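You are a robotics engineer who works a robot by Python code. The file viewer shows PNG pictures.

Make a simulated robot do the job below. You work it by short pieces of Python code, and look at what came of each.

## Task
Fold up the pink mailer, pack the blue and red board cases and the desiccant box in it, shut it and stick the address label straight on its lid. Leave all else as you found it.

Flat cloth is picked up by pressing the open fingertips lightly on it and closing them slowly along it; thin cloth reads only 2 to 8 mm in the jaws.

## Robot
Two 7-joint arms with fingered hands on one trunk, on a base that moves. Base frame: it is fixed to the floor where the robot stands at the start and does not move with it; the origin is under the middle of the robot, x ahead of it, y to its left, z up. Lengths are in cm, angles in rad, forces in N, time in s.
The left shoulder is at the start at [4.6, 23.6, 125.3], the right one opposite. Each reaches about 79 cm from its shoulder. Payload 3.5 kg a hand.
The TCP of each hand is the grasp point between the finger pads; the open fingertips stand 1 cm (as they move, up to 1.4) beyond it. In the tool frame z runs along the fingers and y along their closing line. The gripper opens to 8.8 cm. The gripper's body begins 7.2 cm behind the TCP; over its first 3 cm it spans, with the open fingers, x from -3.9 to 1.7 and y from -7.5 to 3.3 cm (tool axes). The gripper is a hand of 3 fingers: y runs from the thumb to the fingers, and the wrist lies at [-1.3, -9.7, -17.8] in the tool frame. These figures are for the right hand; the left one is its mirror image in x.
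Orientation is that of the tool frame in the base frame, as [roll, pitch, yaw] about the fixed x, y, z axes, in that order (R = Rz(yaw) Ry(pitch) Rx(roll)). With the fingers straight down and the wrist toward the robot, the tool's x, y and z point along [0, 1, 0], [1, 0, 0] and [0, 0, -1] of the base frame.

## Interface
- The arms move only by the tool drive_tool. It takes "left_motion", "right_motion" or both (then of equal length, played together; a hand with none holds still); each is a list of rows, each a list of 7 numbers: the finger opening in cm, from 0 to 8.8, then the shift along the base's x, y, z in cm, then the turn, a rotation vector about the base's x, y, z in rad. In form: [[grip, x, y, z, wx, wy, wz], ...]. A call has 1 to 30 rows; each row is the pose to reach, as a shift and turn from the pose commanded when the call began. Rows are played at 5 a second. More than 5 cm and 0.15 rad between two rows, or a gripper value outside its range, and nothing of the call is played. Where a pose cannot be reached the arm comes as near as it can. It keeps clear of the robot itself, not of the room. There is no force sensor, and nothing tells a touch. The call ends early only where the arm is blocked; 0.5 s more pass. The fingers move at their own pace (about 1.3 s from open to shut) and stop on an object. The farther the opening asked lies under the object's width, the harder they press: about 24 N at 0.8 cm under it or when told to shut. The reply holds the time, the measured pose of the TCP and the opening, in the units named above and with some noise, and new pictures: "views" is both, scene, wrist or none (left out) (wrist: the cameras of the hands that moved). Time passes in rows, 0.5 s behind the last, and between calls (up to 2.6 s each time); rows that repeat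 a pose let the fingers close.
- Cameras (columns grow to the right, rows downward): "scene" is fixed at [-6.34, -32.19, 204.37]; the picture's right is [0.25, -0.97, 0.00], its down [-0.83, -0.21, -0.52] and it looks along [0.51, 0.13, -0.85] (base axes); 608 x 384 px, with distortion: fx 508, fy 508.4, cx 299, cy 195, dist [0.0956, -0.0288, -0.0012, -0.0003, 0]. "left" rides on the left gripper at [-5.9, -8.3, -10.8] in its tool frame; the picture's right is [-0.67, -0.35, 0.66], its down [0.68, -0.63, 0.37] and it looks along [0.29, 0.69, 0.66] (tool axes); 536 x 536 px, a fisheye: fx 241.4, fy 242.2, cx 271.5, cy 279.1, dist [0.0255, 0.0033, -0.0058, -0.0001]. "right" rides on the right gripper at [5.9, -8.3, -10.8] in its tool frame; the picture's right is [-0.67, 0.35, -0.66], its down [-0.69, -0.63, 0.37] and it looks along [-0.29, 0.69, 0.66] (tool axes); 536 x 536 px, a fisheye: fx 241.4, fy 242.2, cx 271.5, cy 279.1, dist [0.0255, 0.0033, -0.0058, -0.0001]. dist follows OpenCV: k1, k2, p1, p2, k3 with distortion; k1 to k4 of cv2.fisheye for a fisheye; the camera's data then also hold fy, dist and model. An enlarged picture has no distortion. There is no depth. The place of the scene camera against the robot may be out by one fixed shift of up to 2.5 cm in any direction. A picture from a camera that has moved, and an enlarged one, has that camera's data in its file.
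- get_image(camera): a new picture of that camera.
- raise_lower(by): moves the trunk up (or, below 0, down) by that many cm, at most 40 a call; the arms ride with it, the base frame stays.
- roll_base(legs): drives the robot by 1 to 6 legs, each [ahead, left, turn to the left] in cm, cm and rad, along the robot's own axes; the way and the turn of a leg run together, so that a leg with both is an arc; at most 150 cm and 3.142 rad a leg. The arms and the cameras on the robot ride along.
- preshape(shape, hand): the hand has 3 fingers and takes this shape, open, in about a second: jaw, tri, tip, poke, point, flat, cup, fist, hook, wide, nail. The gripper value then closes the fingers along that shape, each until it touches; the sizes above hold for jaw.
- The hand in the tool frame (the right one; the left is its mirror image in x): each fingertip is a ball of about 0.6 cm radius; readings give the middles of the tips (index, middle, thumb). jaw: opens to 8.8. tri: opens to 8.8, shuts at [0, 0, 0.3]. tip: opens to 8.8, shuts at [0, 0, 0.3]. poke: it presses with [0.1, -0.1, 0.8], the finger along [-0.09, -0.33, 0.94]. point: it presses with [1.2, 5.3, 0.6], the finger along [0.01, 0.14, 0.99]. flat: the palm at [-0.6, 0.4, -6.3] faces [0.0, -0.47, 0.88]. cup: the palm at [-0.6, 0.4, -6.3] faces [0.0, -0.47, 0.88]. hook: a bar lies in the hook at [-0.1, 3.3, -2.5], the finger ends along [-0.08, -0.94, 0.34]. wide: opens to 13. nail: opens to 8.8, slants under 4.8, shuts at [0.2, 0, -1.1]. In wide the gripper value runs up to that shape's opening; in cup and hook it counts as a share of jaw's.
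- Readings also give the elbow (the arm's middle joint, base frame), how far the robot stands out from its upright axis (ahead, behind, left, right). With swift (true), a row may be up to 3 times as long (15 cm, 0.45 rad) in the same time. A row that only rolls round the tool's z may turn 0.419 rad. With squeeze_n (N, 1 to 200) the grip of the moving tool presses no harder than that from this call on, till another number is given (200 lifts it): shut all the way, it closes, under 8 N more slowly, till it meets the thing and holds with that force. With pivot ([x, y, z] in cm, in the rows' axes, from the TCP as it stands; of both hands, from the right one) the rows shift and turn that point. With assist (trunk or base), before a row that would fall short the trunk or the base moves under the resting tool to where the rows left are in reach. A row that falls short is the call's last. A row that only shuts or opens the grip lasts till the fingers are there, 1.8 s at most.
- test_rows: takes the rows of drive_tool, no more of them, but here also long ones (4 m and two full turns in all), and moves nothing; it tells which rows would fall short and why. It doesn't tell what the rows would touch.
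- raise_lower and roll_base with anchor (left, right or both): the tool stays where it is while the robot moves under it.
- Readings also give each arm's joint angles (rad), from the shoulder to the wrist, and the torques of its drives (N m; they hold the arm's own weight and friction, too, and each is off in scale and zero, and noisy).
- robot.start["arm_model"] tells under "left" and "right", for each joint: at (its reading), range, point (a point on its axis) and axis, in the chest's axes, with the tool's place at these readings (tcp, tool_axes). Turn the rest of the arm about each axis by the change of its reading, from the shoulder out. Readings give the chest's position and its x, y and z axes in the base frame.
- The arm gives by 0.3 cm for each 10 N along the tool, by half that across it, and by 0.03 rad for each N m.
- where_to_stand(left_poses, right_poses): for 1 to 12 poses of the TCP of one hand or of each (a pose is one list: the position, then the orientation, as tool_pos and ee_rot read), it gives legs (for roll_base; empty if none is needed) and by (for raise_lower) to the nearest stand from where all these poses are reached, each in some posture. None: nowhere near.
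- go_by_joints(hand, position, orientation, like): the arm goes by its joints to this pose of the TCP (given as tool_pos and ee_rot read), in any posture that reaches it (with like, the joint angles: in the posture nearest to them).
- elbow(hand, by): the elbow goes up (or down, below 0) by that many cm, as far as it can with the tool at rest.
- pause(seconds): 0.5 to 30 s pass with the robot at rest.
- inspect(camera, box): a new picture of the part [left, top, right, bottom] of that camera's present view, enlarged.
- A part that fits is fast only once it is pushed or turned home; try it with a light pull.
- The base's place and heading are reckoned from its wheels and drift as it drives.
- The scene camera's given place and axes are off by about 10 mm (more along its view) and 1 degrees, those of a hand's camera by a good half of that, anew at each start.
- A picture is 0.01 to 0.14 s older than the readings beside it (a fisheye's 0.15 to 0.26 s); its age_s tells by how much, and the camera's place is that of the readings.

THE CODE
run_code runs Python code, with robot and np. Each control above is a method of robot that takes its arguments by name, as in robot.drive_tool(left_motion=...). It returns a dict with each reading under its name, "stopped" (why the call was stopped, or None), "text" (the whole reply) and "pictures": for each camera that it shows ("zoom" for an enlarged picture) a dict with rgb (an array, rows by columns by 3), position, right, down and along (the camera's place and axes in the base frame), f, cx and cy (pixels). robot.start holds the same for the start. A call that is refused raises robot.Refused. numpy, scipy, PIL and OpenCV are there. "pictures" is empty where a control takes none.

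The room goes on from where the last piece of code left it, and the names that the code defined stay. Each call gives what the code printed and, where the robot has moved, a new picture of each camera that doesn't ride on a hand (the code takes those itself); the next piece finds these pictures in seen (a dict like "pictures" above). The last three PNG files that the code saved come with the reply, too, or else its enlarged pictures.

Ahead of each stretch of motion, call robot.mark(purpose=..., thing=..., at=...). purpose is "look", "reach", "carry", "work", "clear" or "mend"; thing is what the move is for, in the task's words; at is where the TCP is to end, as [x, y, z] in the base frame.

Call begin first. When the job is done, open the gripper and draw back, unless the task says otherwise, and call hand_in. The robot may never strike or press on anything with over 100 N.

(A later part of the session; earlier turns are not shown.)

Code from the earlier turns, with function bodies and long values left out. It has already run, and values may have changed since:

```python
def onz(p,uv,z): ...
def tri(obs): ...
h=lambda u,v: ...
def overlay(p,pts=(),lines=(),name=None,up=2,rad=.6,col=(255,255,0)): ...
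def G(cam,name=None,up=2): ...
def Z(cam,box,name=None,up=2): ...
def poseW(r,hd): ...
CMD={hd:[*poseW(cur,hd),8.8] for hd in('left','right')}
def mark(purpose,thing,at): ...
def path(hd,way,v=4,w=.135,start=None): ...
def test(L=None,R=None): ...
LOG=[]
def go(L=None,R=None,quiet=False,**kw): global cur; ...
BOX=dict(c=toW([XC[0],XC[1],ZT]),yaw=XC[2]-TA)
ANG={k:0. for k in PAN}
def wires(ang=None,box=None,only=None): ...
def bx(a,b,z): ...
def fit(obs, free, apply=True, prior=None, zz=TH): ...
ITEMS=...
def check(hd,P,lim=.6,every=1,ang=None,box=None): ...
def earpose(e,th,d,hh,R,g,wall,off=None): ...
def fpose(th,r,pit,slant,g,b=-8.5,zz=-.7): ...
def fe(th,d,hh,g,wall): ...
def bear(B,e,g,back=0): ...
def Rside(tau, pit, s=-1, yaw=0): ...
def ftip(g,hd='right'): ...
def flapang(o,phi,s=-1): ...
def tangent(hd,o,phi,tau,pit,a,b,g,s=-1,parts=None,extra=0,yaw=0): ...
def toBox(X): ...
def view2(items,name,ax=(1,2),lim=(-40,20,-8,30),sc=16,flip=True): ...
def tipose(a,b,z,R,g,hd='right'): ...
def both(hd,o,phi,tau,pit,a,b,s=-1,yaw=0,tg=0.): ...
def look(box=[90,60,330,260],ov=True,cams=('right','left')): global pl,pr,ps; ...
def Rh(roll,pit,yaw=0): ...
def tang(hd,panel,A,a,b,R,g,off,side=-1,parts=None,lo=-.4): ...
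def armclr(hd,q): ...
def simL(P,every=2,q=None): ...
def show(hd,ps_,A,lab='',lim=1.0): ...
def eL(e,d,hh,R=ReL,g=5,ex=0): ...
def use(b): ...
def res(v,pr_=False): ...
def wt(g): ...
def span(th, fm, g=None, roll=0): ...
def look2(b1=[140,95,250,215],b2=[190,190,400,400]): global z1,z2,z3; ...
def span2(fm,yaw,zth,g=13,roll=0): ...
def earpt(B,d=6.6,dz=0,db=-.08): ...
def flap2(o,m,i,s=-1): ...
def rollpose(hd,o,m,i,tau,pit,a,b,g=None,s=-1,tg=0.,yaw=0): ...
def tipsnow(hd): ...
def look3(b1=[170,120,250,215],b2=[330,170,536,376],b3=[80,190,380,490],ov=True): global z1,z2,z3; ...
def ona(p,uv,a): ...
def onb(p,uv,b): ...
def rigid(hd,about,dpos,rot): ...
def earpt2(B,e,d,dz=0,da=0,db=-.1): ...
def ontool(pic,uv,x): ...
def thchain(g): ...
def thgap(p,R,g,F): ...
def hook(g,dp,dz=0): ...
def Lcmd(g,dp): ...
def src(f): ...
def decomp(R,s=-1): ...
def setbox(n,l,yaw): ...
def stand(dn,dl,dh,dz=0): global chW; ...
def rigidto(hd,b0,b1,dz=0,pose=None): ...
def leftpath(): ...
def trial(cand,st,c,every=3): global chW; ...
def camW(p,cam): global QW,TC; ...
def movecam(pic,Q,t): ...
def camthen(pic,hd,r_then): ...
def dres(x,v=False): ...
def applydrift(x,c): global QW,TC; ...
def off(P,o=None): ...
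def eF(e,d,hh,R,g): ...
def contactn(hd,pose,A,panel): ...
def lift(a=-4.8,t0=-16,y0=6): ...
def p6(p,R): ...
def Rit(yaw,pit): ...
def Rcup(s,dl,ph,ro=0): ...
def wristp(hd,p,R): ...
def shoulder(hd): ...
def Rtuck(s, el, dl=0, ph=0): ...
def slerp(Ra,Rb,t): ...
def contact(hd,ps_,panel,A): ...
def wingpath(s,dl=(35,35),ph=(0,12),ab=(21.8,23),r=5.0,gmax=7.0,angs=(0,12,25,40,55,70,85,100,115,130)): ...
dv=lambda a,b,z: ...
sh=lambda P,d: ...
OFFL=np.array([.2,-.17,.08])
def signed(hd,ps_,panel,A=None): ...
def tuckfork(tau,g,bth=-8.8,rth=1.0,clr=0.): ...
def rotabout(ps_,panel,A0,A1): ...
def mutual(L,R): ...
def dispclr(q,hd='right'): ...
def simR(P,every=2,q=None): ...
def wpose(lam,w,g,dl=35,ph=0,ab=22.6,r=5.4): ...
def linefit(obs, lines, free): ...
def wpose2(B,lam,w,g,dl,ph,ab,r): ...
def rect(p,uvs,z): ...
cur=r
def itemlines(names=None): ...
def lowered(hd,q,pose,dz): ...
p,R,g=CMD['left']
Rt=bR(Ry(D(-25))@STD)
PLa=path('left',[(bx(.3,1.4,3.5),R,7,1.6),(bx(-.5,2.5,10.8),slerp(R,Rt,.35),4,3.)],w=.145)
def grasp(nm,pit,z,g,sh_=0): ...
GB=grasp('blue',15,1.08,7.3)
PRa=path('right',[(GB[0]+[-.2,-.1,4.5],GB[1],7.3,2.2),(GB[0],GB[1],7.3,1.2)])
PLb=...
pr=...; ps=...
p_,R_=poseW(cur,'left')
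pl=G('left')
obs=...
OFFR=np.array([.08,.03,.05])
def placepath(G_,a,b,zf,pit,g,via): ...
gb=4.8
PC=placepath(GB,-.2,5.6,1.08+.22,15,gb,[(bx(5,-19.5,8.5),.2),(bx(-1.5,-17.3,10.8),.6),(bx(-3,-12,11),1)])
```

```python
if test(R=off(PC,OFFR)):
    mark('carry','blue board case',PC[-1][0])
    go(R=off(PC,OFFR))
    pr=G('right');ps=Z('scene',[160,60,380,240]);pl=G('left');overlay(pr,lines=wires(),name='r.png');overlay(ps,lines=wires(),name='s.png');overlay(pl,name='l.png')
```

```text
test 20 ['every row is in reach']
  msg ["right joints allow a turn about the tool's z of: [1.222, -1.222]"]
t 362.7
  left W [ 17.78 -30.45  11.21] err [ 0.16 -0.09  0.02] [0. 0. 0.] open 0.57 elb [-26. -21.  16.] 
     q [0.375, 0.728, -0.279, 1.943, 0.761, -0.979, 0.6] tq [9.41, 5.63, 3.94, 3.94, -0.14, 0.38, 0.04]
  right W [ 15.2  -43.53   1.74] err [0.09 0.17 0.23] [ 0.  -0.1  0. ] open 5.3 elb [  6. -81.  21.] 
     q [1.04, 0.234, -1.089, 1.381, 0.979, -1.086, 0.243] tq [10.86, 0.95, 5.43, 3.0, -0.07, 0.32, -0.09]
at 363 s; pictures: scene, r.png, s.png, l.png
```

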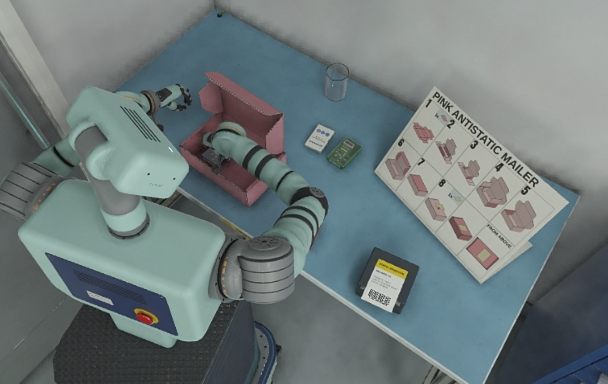

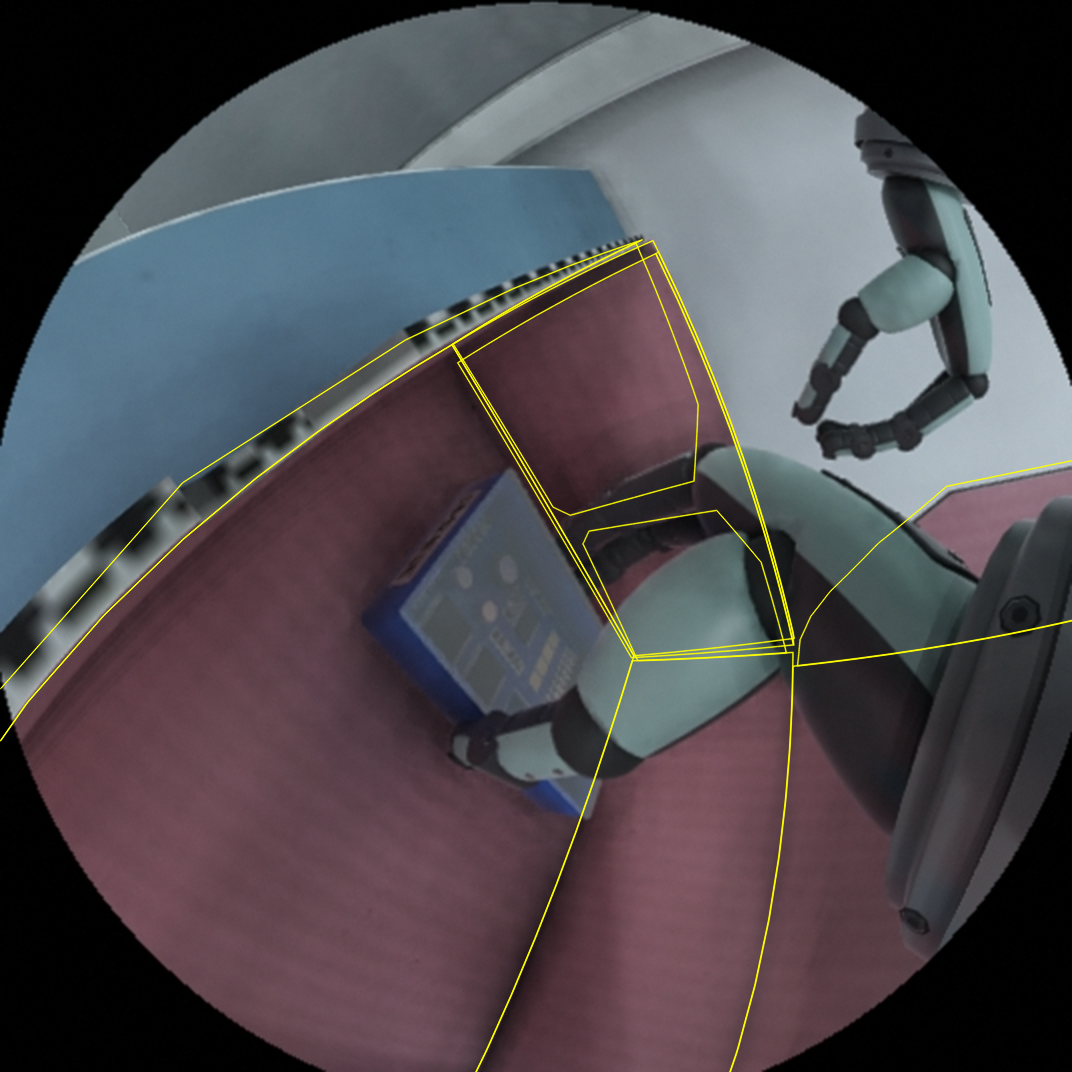

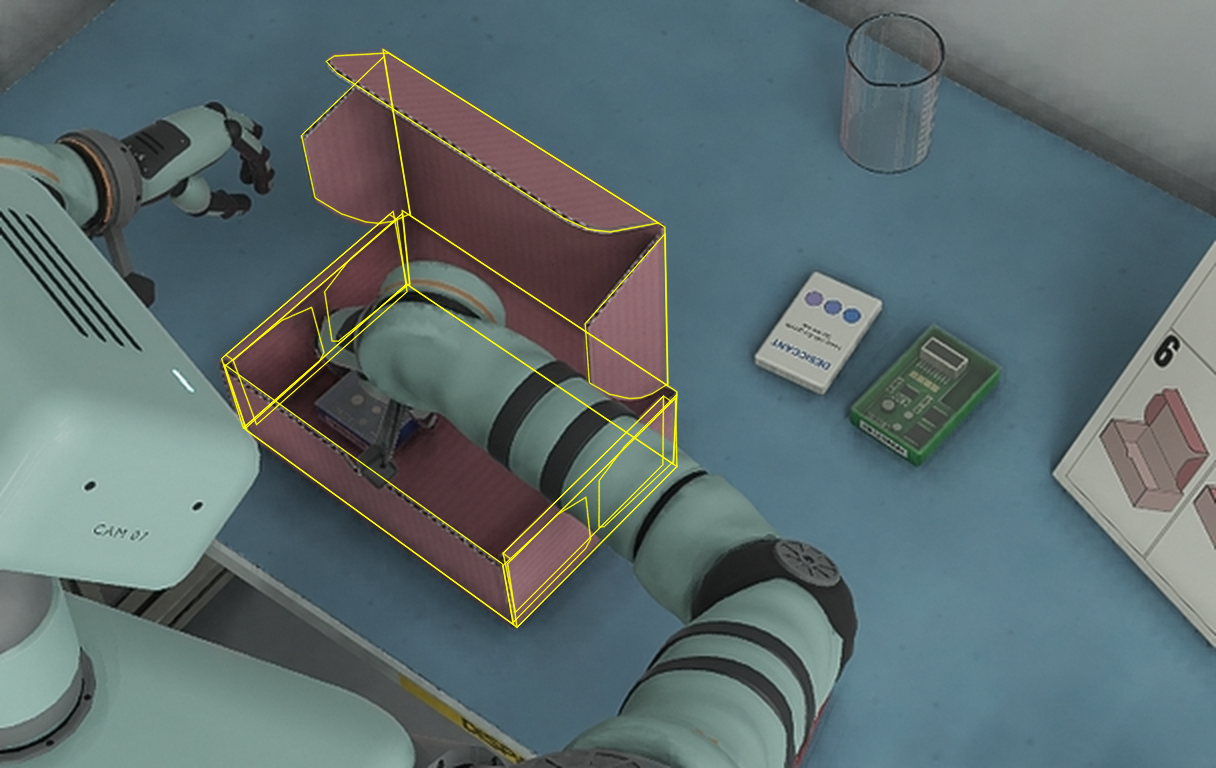

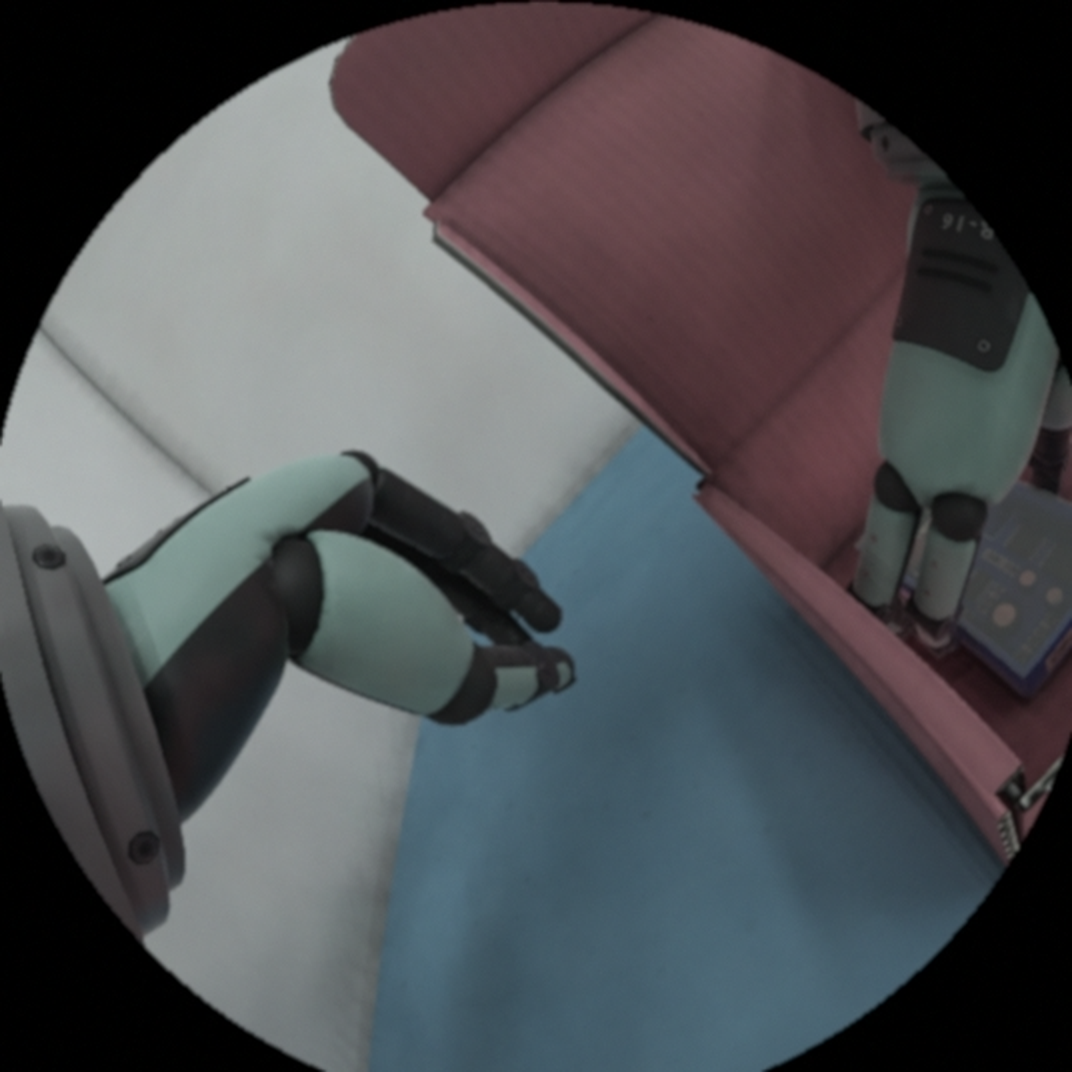

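```python
p,R,g=CMD['right'];c0=(p+OFFR,R,6.9)
GR=grasp('red',15,1.1,7.4)
way=[(c0[0]+[0,0,.3],R,6.9,.3),(c0[0]+dv(-.4,0,4),R,7,2.2),(bx(-2.2,4,10),R,7.2,3.5),(bx(-3,-9,11),slerp(R,GR[1],.3),7.4,4.6),(bx(-4,-20,10.5),slerp(R,GR[1],.7),7.4,4.6),(GR[0]+[0,.6,5.5],GR[1],7.4,3.6),(GR[0]+[0,0,2],GR[1],7.4,2),(GR[0],GR[1],7.4,1.)]
P=[c0]+path('right',way,w=.14,start=c0);print(len(P));check('right',P,.8);simR(P,3)
if test(R=off(P,OFFR)):
    mark('reach','red board case',GR[0])
    go(R=off(P,OFFR))
    pr=G('right');ps=Z('scene',[160,60,380,240]);overlay(pr,lines=itemlines(),name='r.png');overlay(ps,lines=wires(),name='s.png')
```

```text
19
   right 0 base/index 0.4 table/index 0.6
   right 1 base/index 0.7 table/index 0.9
   right 16  red/index 0.9
   right 17  red/index 0.7
   right 18  table/index 0.4 red/thumb 0.6
  2 [ 1.06  0.25 -1.07  1.42  1.01 -1.13  0.27] err 0.0 elb [  7. -82.  22.] wr [ 11. -53.  21.] disp 21.8 table 21.2
  5 [ 1.11  0.34 -1.03  1.65  1.12 -1.33  0.43] err 0.0 elb [  8. -83.  24.] wr [  9. -55.  28.] disp 21.9 table 23.7
  8 [ 0.94  0.74 -0.95  2.08  1.25 -1.32  0.33] err 0.0 elb [  7. -96.  24.] wr [  9. -68.  29.] disp 16.9 table 24.2
  11 [ 0.72  1.11 -0.84  2.29  1.41 -1.1  -0.03] err 0.0 elb [   3. -107.   28.] wr [  8. -79.  28.] disp 20.2 table 27.6
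  14 [ 0.45  1.4  -0.77  2.28  1.61 -0.79 -0.6 ] err 0.0 elb [  -4. -114.   32.] wr [  8. -89.  24.] disp 19.0 table 24.4
  17 [ 0.39  1.32 -0.81  2.18  1.55 -0.74 -0.7 ] err 0.0 elb [  -4. -113.   29.] wr [  8. -89.  20.] disp 14.9 table 19.9
  18 [ 0.38  1.3  -0.82  2.16  1.53 -0.73 -0.72] err 0.0 elb [  -4. -113.   29.] wr [  8. -89.  19.] disp 14.0 table 18.9
test 19 ['every row is in reach']
  msg ["right joints allow a turn about the tool's z of: [2.094, -4.712]"]
t 368.3
  left W [ 17.79 -30.58  11.17] err [ 0.17 -0.23 -0.02] [ 0.   0.1 -0.2] open 0.57 elb [-26. -21.  16.] 
     q [0.377, 0.728, -0.279, 1.939, 0.761, -0.977, 0.599] tq [9.1, 5.59, 4.26, 3.67, -0.04, 0.41, 0.09]
  right W [  9.05 -79.05   1.45] err [ 0.05 -0.02  0.14] [0.1 0.4 0.1] open 7.26 elb [  -4. -113.   28.] 
     q [0.365, 1.295, -0.803, 2.176, 1.524, -0.757, -0.689] tq [5.03, 10.9, 4.99, 2.2, 0.11, 0.29, -0.07]
at 368 s; pictures: scene, r.png, s.png
```

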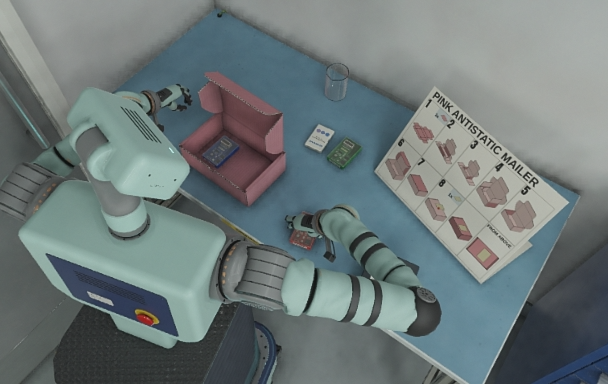

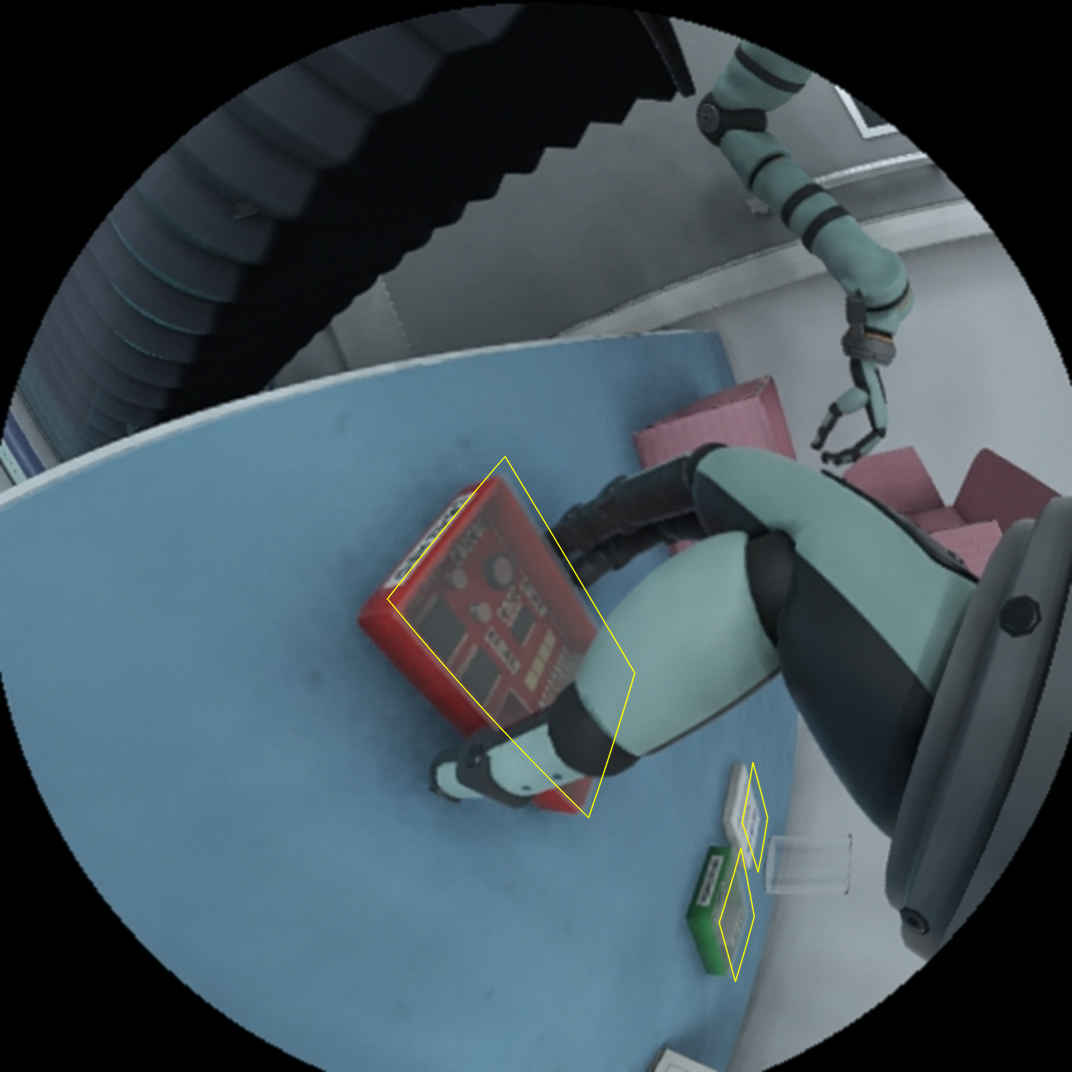

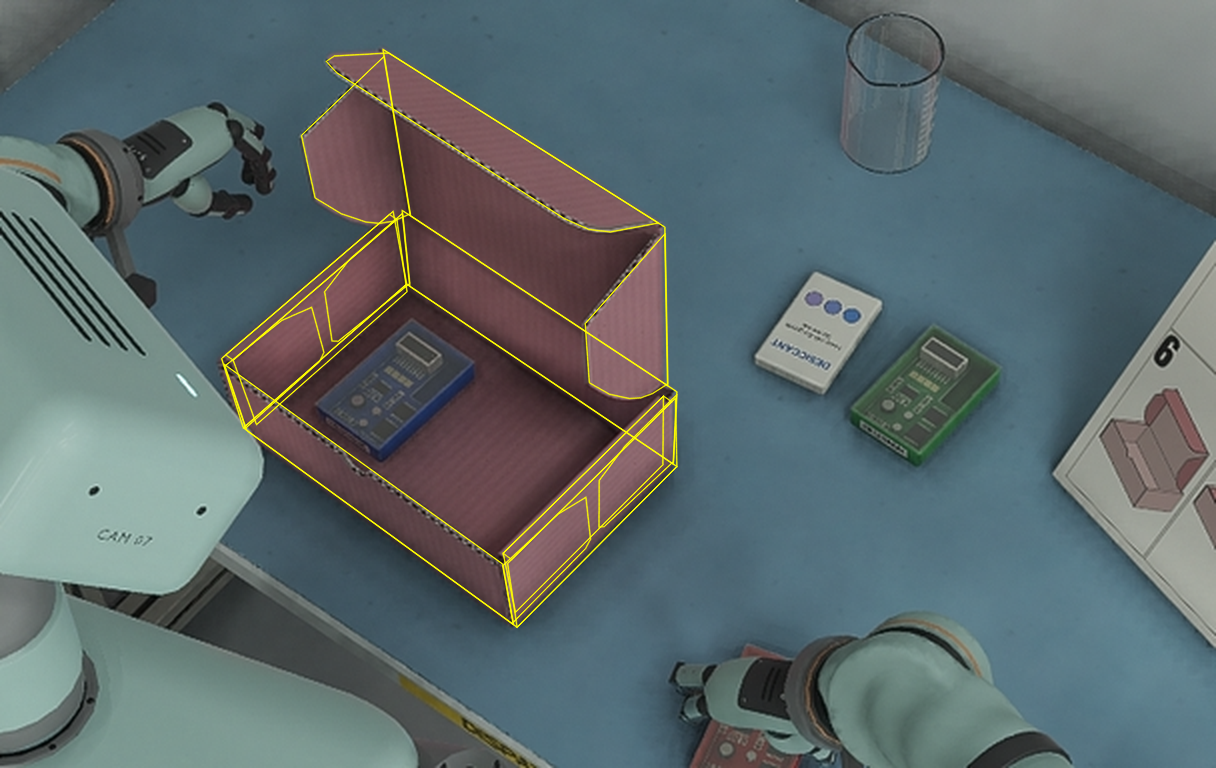

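```python
cb=rect(ps,[(316,405),(412,319),(476,361),(380,448)],2.4);print(toBox(cb))
ITEMS['blue']=(cb[0],cb[1],BOX['yaw'],9.45,5.85,2.4);del ITEMS['red']
br=toBox(cb)[1]-5.85-2.4
GR=(GR[0]+[0,-.1,0],GR[1],gb)
Rp=Rit(BOX['yaw'],15);o=-Rp@np.array([-.1,0,.3]);ar=-.9
way=[(GR[0]+[0,0,2.5],GR[1],gb,1.5),(bx(-4,-25,8.8),slerp(GR[1],Rp,.35),gb,4),(bx(-3.4,-17.5,11),slerp(GR[1],Rp,.8),gb,4),(bx(-2.9,-6,11),Rp,gb,4),(bx(-2.4,br,9.3),Rp,gb,2.8),(bx(ar-.3,br,5.3)+o,Rp,gb,2.3),(bx(ar,br,2.4)+o,Rp,gb,1.6),(bx(ar,br,1.38)+o,Rp,gb,.55)]
PC=path('right',way,w=.14,start=GR);print(len(PC),br);check('right',[(x[0],x[1],5.9) for x in PC],1.0);check('right',[(PC[-1][0],PC[-1][1],6.8)],1.0)
mark('reach','red board case',GR[0])
go(R=off([GR],OFFR),squeeze_n=15)
if 5.2<cur['right_opening']<6.1 and test(R=off(PC,OFFR)):
    mark('carry','red board case',PC[-1][0])
    go(R=off(PC,OFFR))
    pr=G('right');ps=Z('scene',[160,60,380,240]);overlay(pr,lines=wires(),name='r.png');overlay(ps,lines=wires(),name='s.png')
```

```text
c [ 15.79 -43.64   2.4 ] L 9.51 W 5.88 yaw -0.059 / -0.034
[0.22 5.66 2.4 ]
17 -2.5918406151562414
   right 15 base/index 1.0 
   right 16 base/index 0.4 table/index 0.6 blue/index 1.0
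   right 0 base/index 0.4 table/index 0.6 blue/middle 0.6
  msg ["right joints allow a turn about the tool's z of: [2.094, -4.712]"]
t 369.5
  left W [ 17.79 -30.58  11.17] err [ 0.17 -0.23 -0.02] [-0.1 -0.1 -0.2] open 0.57 elb [-26. -21.  16.] 
     q [0.377, 0.728, -0.279, 1.939, 0.761, -0.977, 0.599] tq [9.13, 6.13, 3.41, 3.84, -0.14, 0.37, 0.02]
  right W [  9.05 -79.1    1.43] err [0.05 0.03 0.12] [0.1 0.4 0.1] open 5.37 elb [  -4. -114.   28.] 
     q [0.363, 1.297, -0.803, 2.176, 1.525, -0.756, -0.693] tq [5.28, 10.75, 4.74, 1.94, 0.08, 0.21, -0.05]
test 17 ['every row is in reach']
  msg ["right joints allow a turn about the tool's z of: [1.396, -4.363]"]
t 373.3
  left W [ 17.76 -30.48  11.17] err [ 0.14 -0.12 -0.02] [-0.1 -0.1 -0.2] open 0.57 elb [-26. -21.  16.] 
     q [0.375, 0.728, -0.279, 1.939, 0.759, -0.977, 0.599] tq [9.57, 5.55, 3.89, 3.33, -0.1, 0.4, -0.03]
  right W [ 13.98 -51.57   1.78] err [0.02 0.27 0.19] [-0.1  0.1  0.5] open 5.3 elb [  6. -90.  19.] 
     q [0.894, 0.464, -1.056, 1.705, 0.981, -1.155, 0.272] tq [9.13, 1.34, 4.87, 2.82, -0.06, 0.24, -0.05]
at 373 s; pictures: scene, r.png, s.png
```

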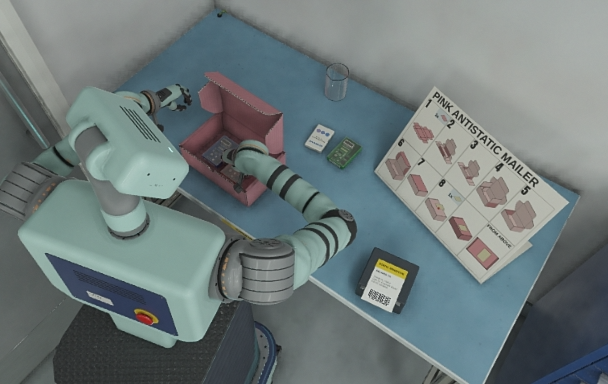

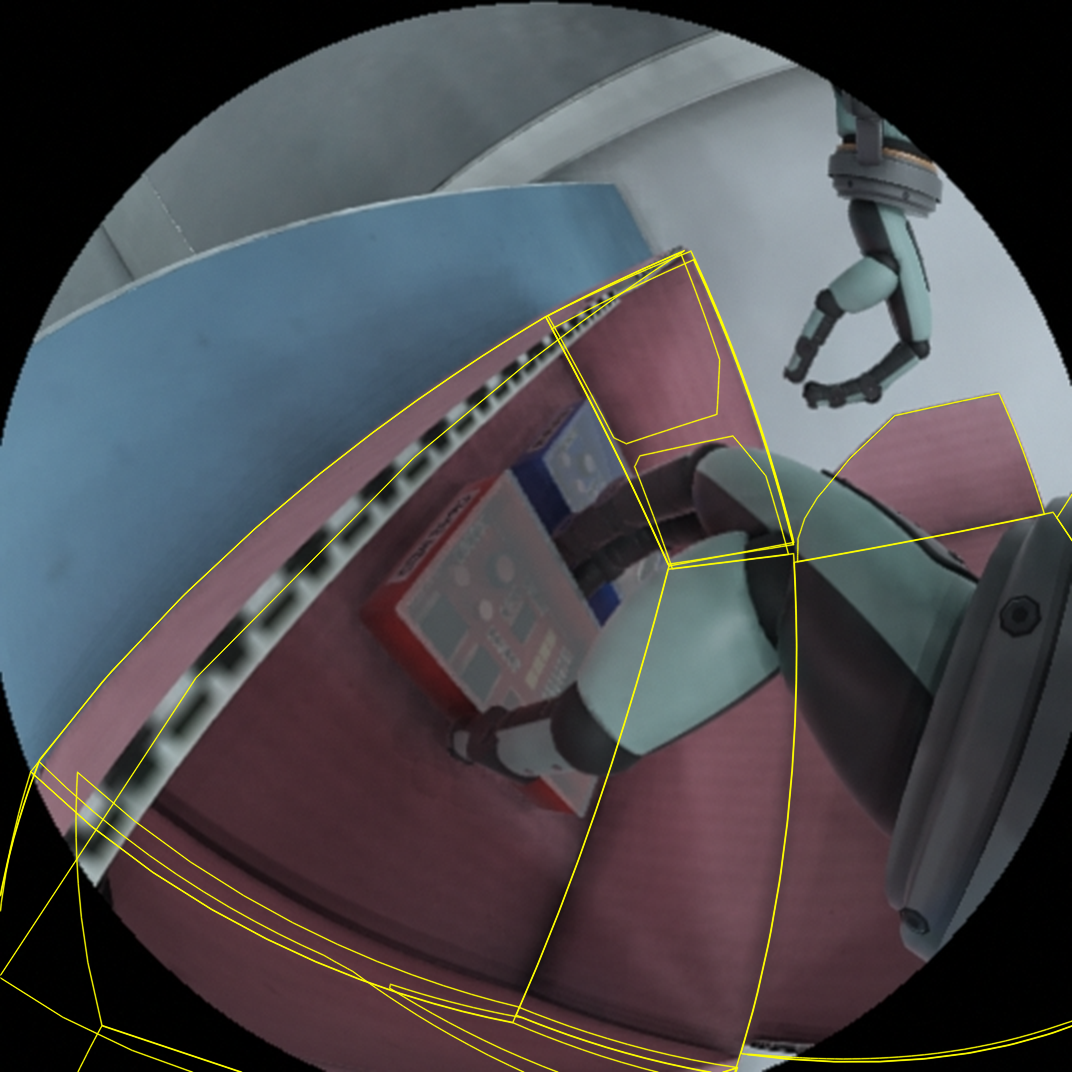

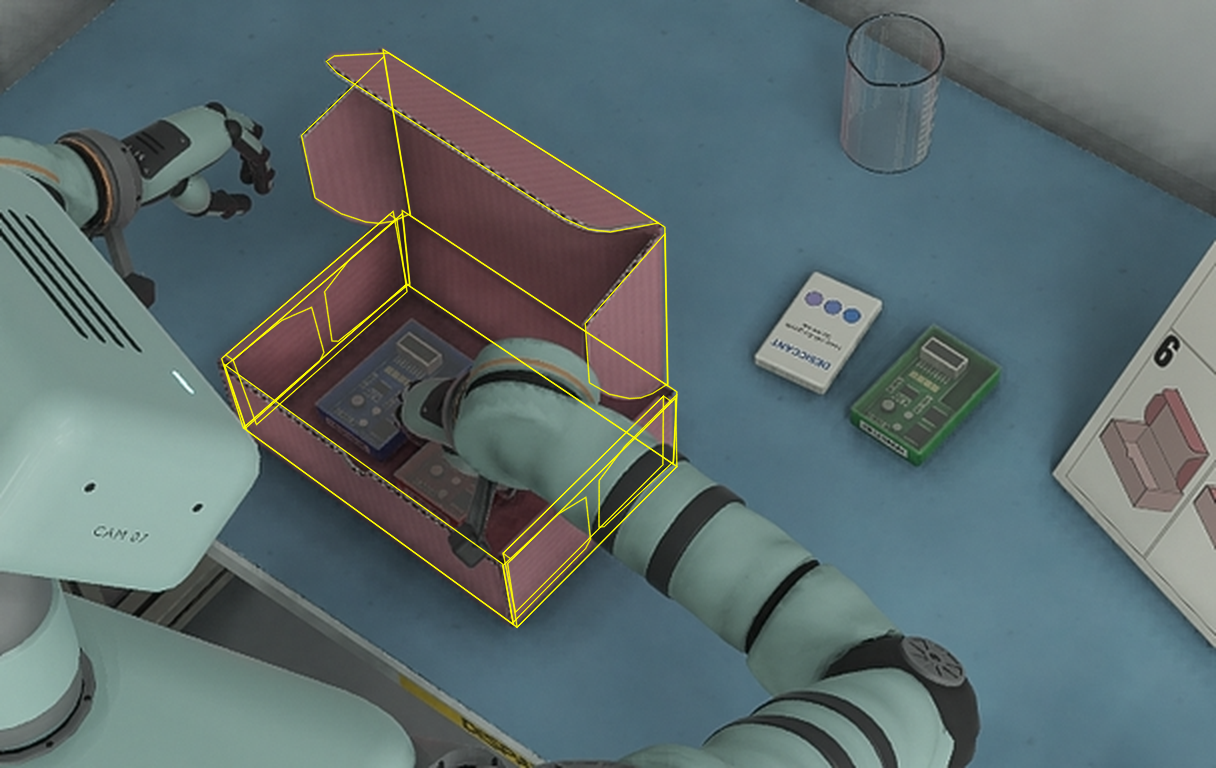

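```python
p,R,g=CMD['right'];c0=(p+OFFR+[0,-.1,0],R,6.7)
GD=grasp('desi',22,.88,6.9,-.3);print(toBox(GD[0]))
way=[(c0[0]+[0,0,.3],R,6.7,.3),(c0[0]+dv(-.6,0,4),R,6.7,2.2),(bx(-2.8,-4,10),R,6.9,3.3),(bx(-3.2,-15,11),slerp(R,GD[1],.15),6.9,4.6),(bx(1,-19.5,10.5),slerp(R,GD[1],.35),6.9,4),(bx(13,-19,9),slerp(R,GD[1],.8),6.9,4.6),(GD[0]+[-1.2,-.5,5.2],GD[1],6.9,3.6),(GD[0]+[-.1,0,2.2],GD[1],6.9,2),(GD[0],GD[1],6.9,1.1)]
P=[c0]+path('right',way,w=.14,start=c0);print(len(P));check('right',P,1.2);simR(P,3)
if test(R=off(P,OFFR)):
    mark('reach','desiccant box',GD[0])
    go(R=off(P,OFFR))
    pr=G('right');ps=Z('scene',[160,60,380,240]);overlay(pr,lines=itemlines(),name='r.png');overlay(ps,lines=wires(),name='s.png')
```

```text
[ 22.14 -13.71   1.12]
22
   right 0 base/index 0.4 table/index 0.6 blue/middle 0.7
   right 1 base/index 0.7 table/index 0.9 blue/middle 0.8
   right 19  desi/index 0.7
   right 20  table/index 0.8 desi/index 0.7
   right 21  table/index 0.1 desi/index 0.7
  2 [ 0.91  0.49 -1.04  1.76  1.02 -1.21  0.32] err 0.0 elb [  6. -90.  20.] wr [ 10. -61.  21.] disp 15.1 table 20.0
  5 [ 0.98  0.56 -0.99  1.95  1.15 -1.39  0.47] err 0.0 elb [  8. -91.  23.] wr [  8. -63.  28.] disp 16.8 table 22.6
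  8 [ 0.81  0.91 -0.89  2.25  1.22 -1.3   0.37] err 0.0 elb [   5. -102.   25.] wr [  7. -74.  28.] disp 17.3 table 24.7
  11 [ 0.79  1.05 -0.83  2.03  1.41 -1.05 -0.11] err 0.0 elb [   4. -105.   27.] wr [ 15. -79.  27.] disp 19.8 table 27.2
  14 [ 0.93  0.87 -0.84  1.53  1.64 -1.01 -0.61] err 0.0 elb [   7. -100.   26.] wr [ 26. -78.  25.] disp 18.8 table 25.1
  17 [ 1.03  0.63 -0.83  1.06  1.74 -1.   -0.94] err 0.0 elb [  9. -92.  25.] wr [ 31. -75.  22.] disp 18.6 table 21.8
  20 [ 1.03  0.56 -0.81  0.92  1.75 -0.97 -1.07] err 0.0 elb [  9. -90.  24.] wr [ 32. -74.  19.] disp 18.2 table 18.8
  21 [ 1.02  0.54 -0.81  0.89  1.76 -0.96 -1.1 ] err 0.0 elb [  9. -90.  24.] wr [ 32. -74.  18.] disp 18.1 table 18.1
test 22 ['every row is in reach']
  msg ["right joints allow a turn about the tool's z of: [2.967, -0.524]"]
t 378.9
  left W [ 17.76 -30.5   11.19] err [ 0.14 -0.14  0.  ] [-0.1 -0.1 -0.2] open 0.57 elb [-26. -21.  16.] 
     q [0.374, 0.728, -0.278, 1.943, 0.761, -0.979, 0.6] tq [8.55, 5.32, 4.06, 3.47, -0.11, 0.35, -0.01]
  right W [ 36.33 -64.17   1.19] err [-0.19  0.06  0.12] [ 0.1  0.1 -0. ] open 6.82 elb [  9. -90.  24.] 
     q [1.005, 0.543, -0.782, 0.929, 1.717, -0.972, -1.063] tq [11.56, 6.05, 4.06, 2.03, 0.08, 0.12, -0.18]
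at 379 s; pictures: scene, r.png, s.png
```

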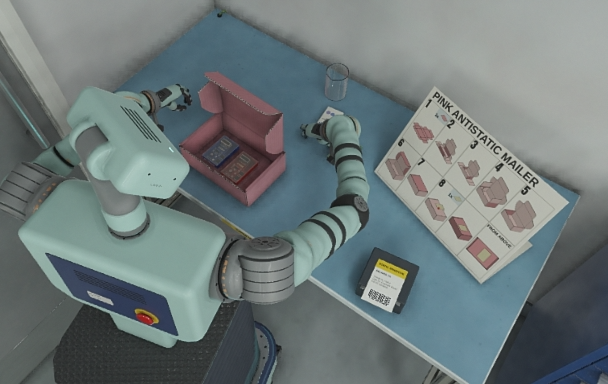

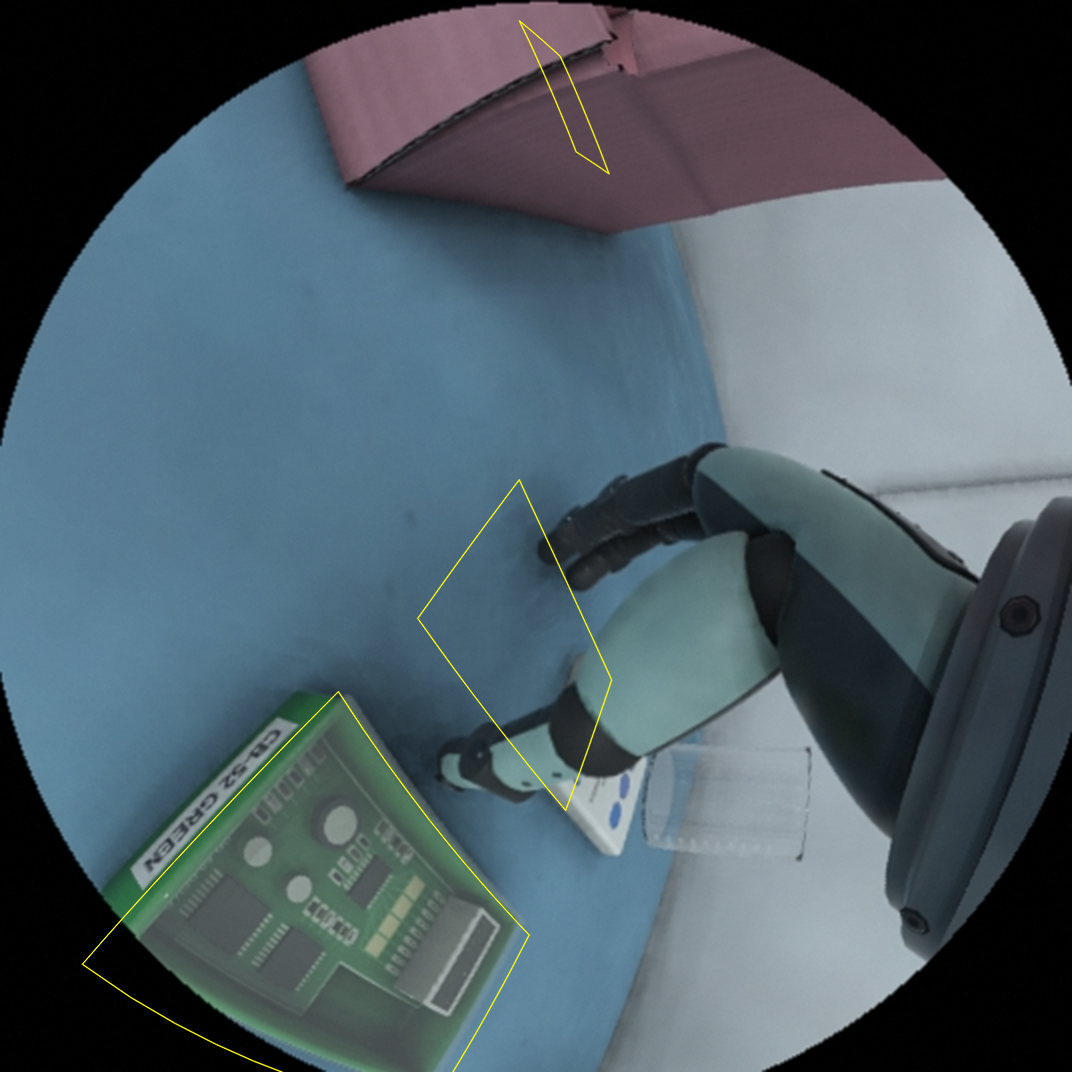

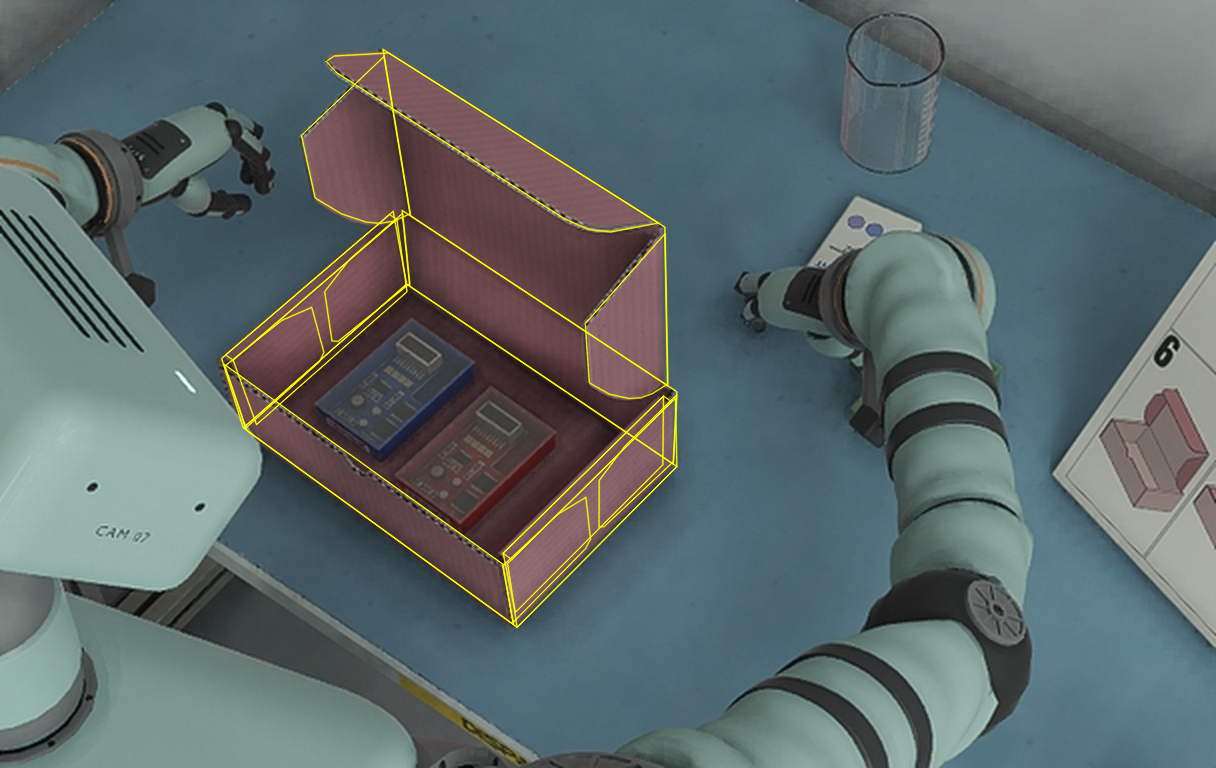

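```python
pz=Z('right',[260,310,420,450],'a.png');ps2=Z('scene',[300,60,370,130],'b.png')
print(LOG[-1]['text'])
print(tipsnow('right'))
```

```text
time_s: 378.9
left_tool_pos: [82.03, 22.81, 91.19]
left_ee_rot: [2.694, -0.001, 1.134]
left_opening: 0.57
left_shape: jaw
left_fingertips: [[-0.53, 0.81, 0.36], [0.9, 0.8, 0.31], [0.01, -0.83, 0.26]]
left_joint angles: [0.374, 0.728, -0.278, 1.943, 0.761, -0.979, 0.6]
left_joint torques: [8.55, 5.32, 4.06, 3.47, -0.11, 0.35, -0.01]
left_elbow: [44.84, 47.22, 96.01]
right_tool_pos: [86.94, -15.33, 81.19]
right_ee_rot: [3.14, 0.382, 2.869]
right_opening: 6.82
right_shape: jaw
right_fingertips: [[0.39, 4.07, 0.42], [-0.98, 3.99, 0.3], [0.03, -4.07, 0.19]]
right_joint angles: [1.005, 0.543, -0.782, 0.929, 1.717, -0.972, -1.063]
right_joint torques: [11.56, 6.05, 4.06, 2.03, 0.08, 0.12, -0.18]
right_elbow: [51.66, -29.59, 103.67]
right joints allow a turn about the tool's z of: [2.967, -0.524]
trunk travel left (down, up): [-25.5, 20.0]
robot x, y, heading: [24.45, 6.94, -0.116]
stands out: [67.0, 25.6, 50.3, 40.5]
chest position: [25.22, 6.63, 117.7]
chest axes: [[0.9874, -0.1141, -0.1097], [0.1148, 0.9934, -0.0005], [0.109, -0.0121, 0.994]]
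[[ 35.87 -60.13   0.6 ]
 [ 37.1  -59.97   1.2 ]
 [ 37.01 -68.17   1.  ]]
at 379 s; pictures: scene, a.png, b.png
```

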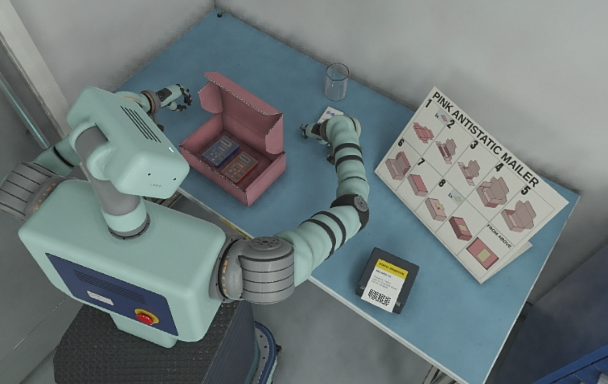

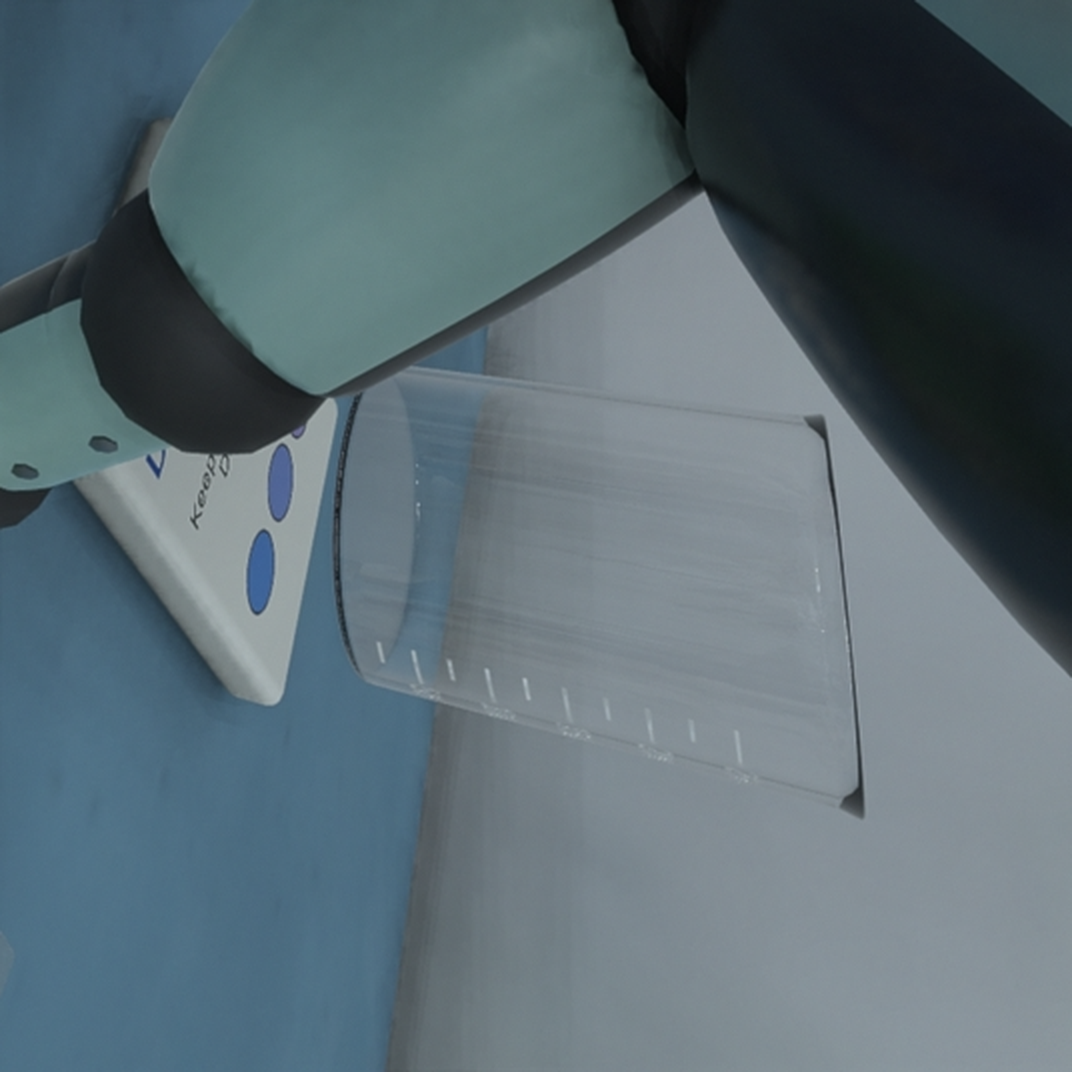

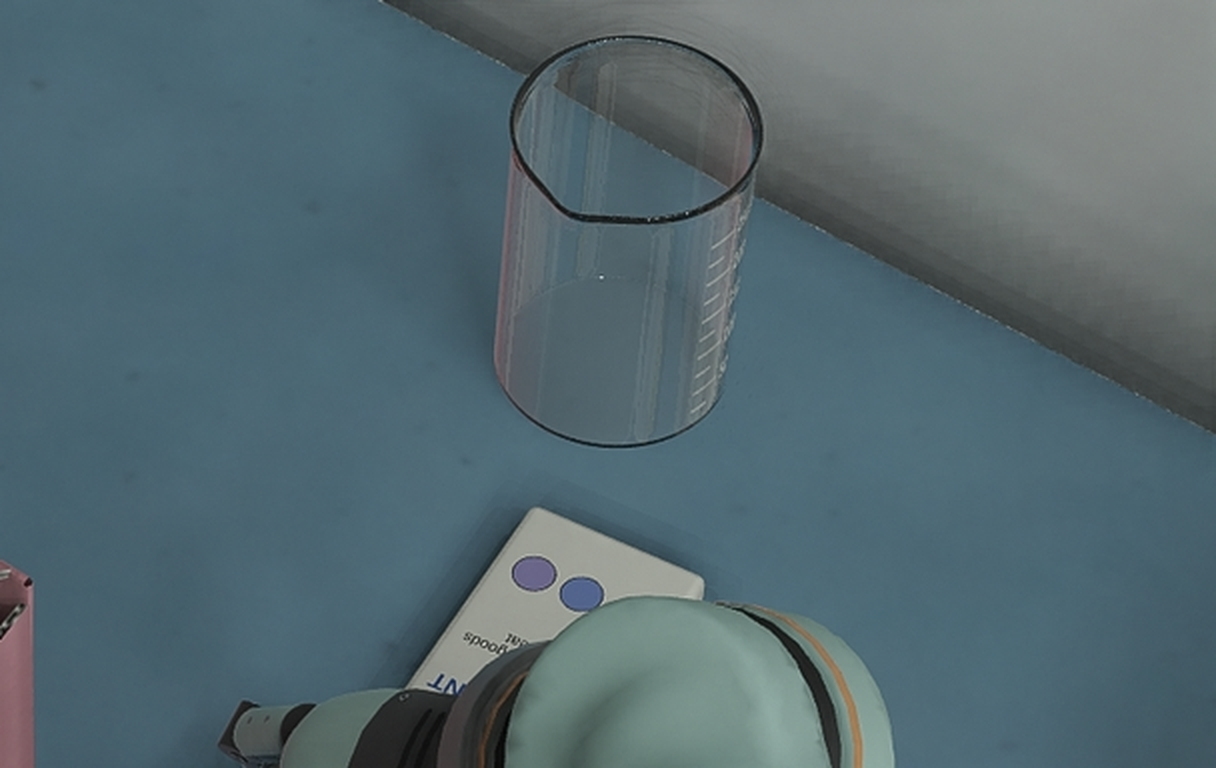

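```python
A_,e=tri([(ps2,h(535,506)),(pz,h(335,400))]);print(A_,e)
B_,e=tri([(ps2,h(706,580)),(pz,h(282,704))]);print(B_,e)
for z in (1.4,1.7,2.):
    a1=onz(ps2,h(535,506),z);a2=onz(ps2,h(706,580),z);a3=onz(ps2,h(408,687),z);y=np.arctan2(*(a1-a3)[[1,0]])
    print(z,a1,a2,y,(a1+a2)/2-4.37*np.array([np.cos(y),np.sin(y),0]))
print(onz(pz,h(236,696),0),onz(pz,h(150,122),0))
print('beaker',onz(ps2,h(613,446),0),onz(ps2,h(610,360),0))
sr=shoulder('right');print(sr)
for n in (41.5,42.5,43.5,44.5):
    print(n,[round(np.linalg.norm(wristp('right',np.array([n,-63.5,1.]),Rit(.1,p))-sr),1) for p in (22,30,35,40,45)])
print(np.linalg.norm(wristp('right',*poseW(cur,'right'))-sr))
```

```text
[ 49.39 -59.03   0.87] [0.12519476443486272, 0.1251947644348547]
[ 49.91 -64.46   0.97] [0.15460870958323686, 0.15460870958322306]
1.4 [ 49.06 -59.36   1.4 ] [ 49.62 -64.78   1.4 ] 0.1089783344048224 [ 45.   -62.55   1.4 ]
1.7 [ 48.83 -59.5    1.7 ] [ 49.38 -64.9    1.7 ] 0.10897833440482252 [ 44.76 -62.67   1.7 ]
2.0 [ 48.6  -59.63   2.  ] [ 49.15 -65.02   2.  ] 0.10897833440482192 [ 44.53 -62.8    2.  ]
[ 50.33 -64.2    0.  ] [ 40.87 -60.03   0.  ]
beaker [ 53.36 -59.29   0.  ] [ 56.09 -57.39   0.  ]
[-17.76 -87.8   38.14]
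41.5 [np.float64(60.1), np.float64(58.2), np.float64(57.3), np.float64(56.4), np.float64(55.7)]
42.5 [np.float64(61.0), np.float64(59.1), np.float64(58.2), np.float64(57.3), np.float64(56.6)]
43.5 [np.float64(61.9), np.float64(60.0), np.float64(59.0), np.float64(58.2), np.float64(57.5)]
44.5 [np.float64(62.8), np.float64(61.0), np.float64(60.0), np.float64(59.1), np.float64(58.3)]
55.205334789497776
at 379 s; pictures: none, as the robot has not moved
```

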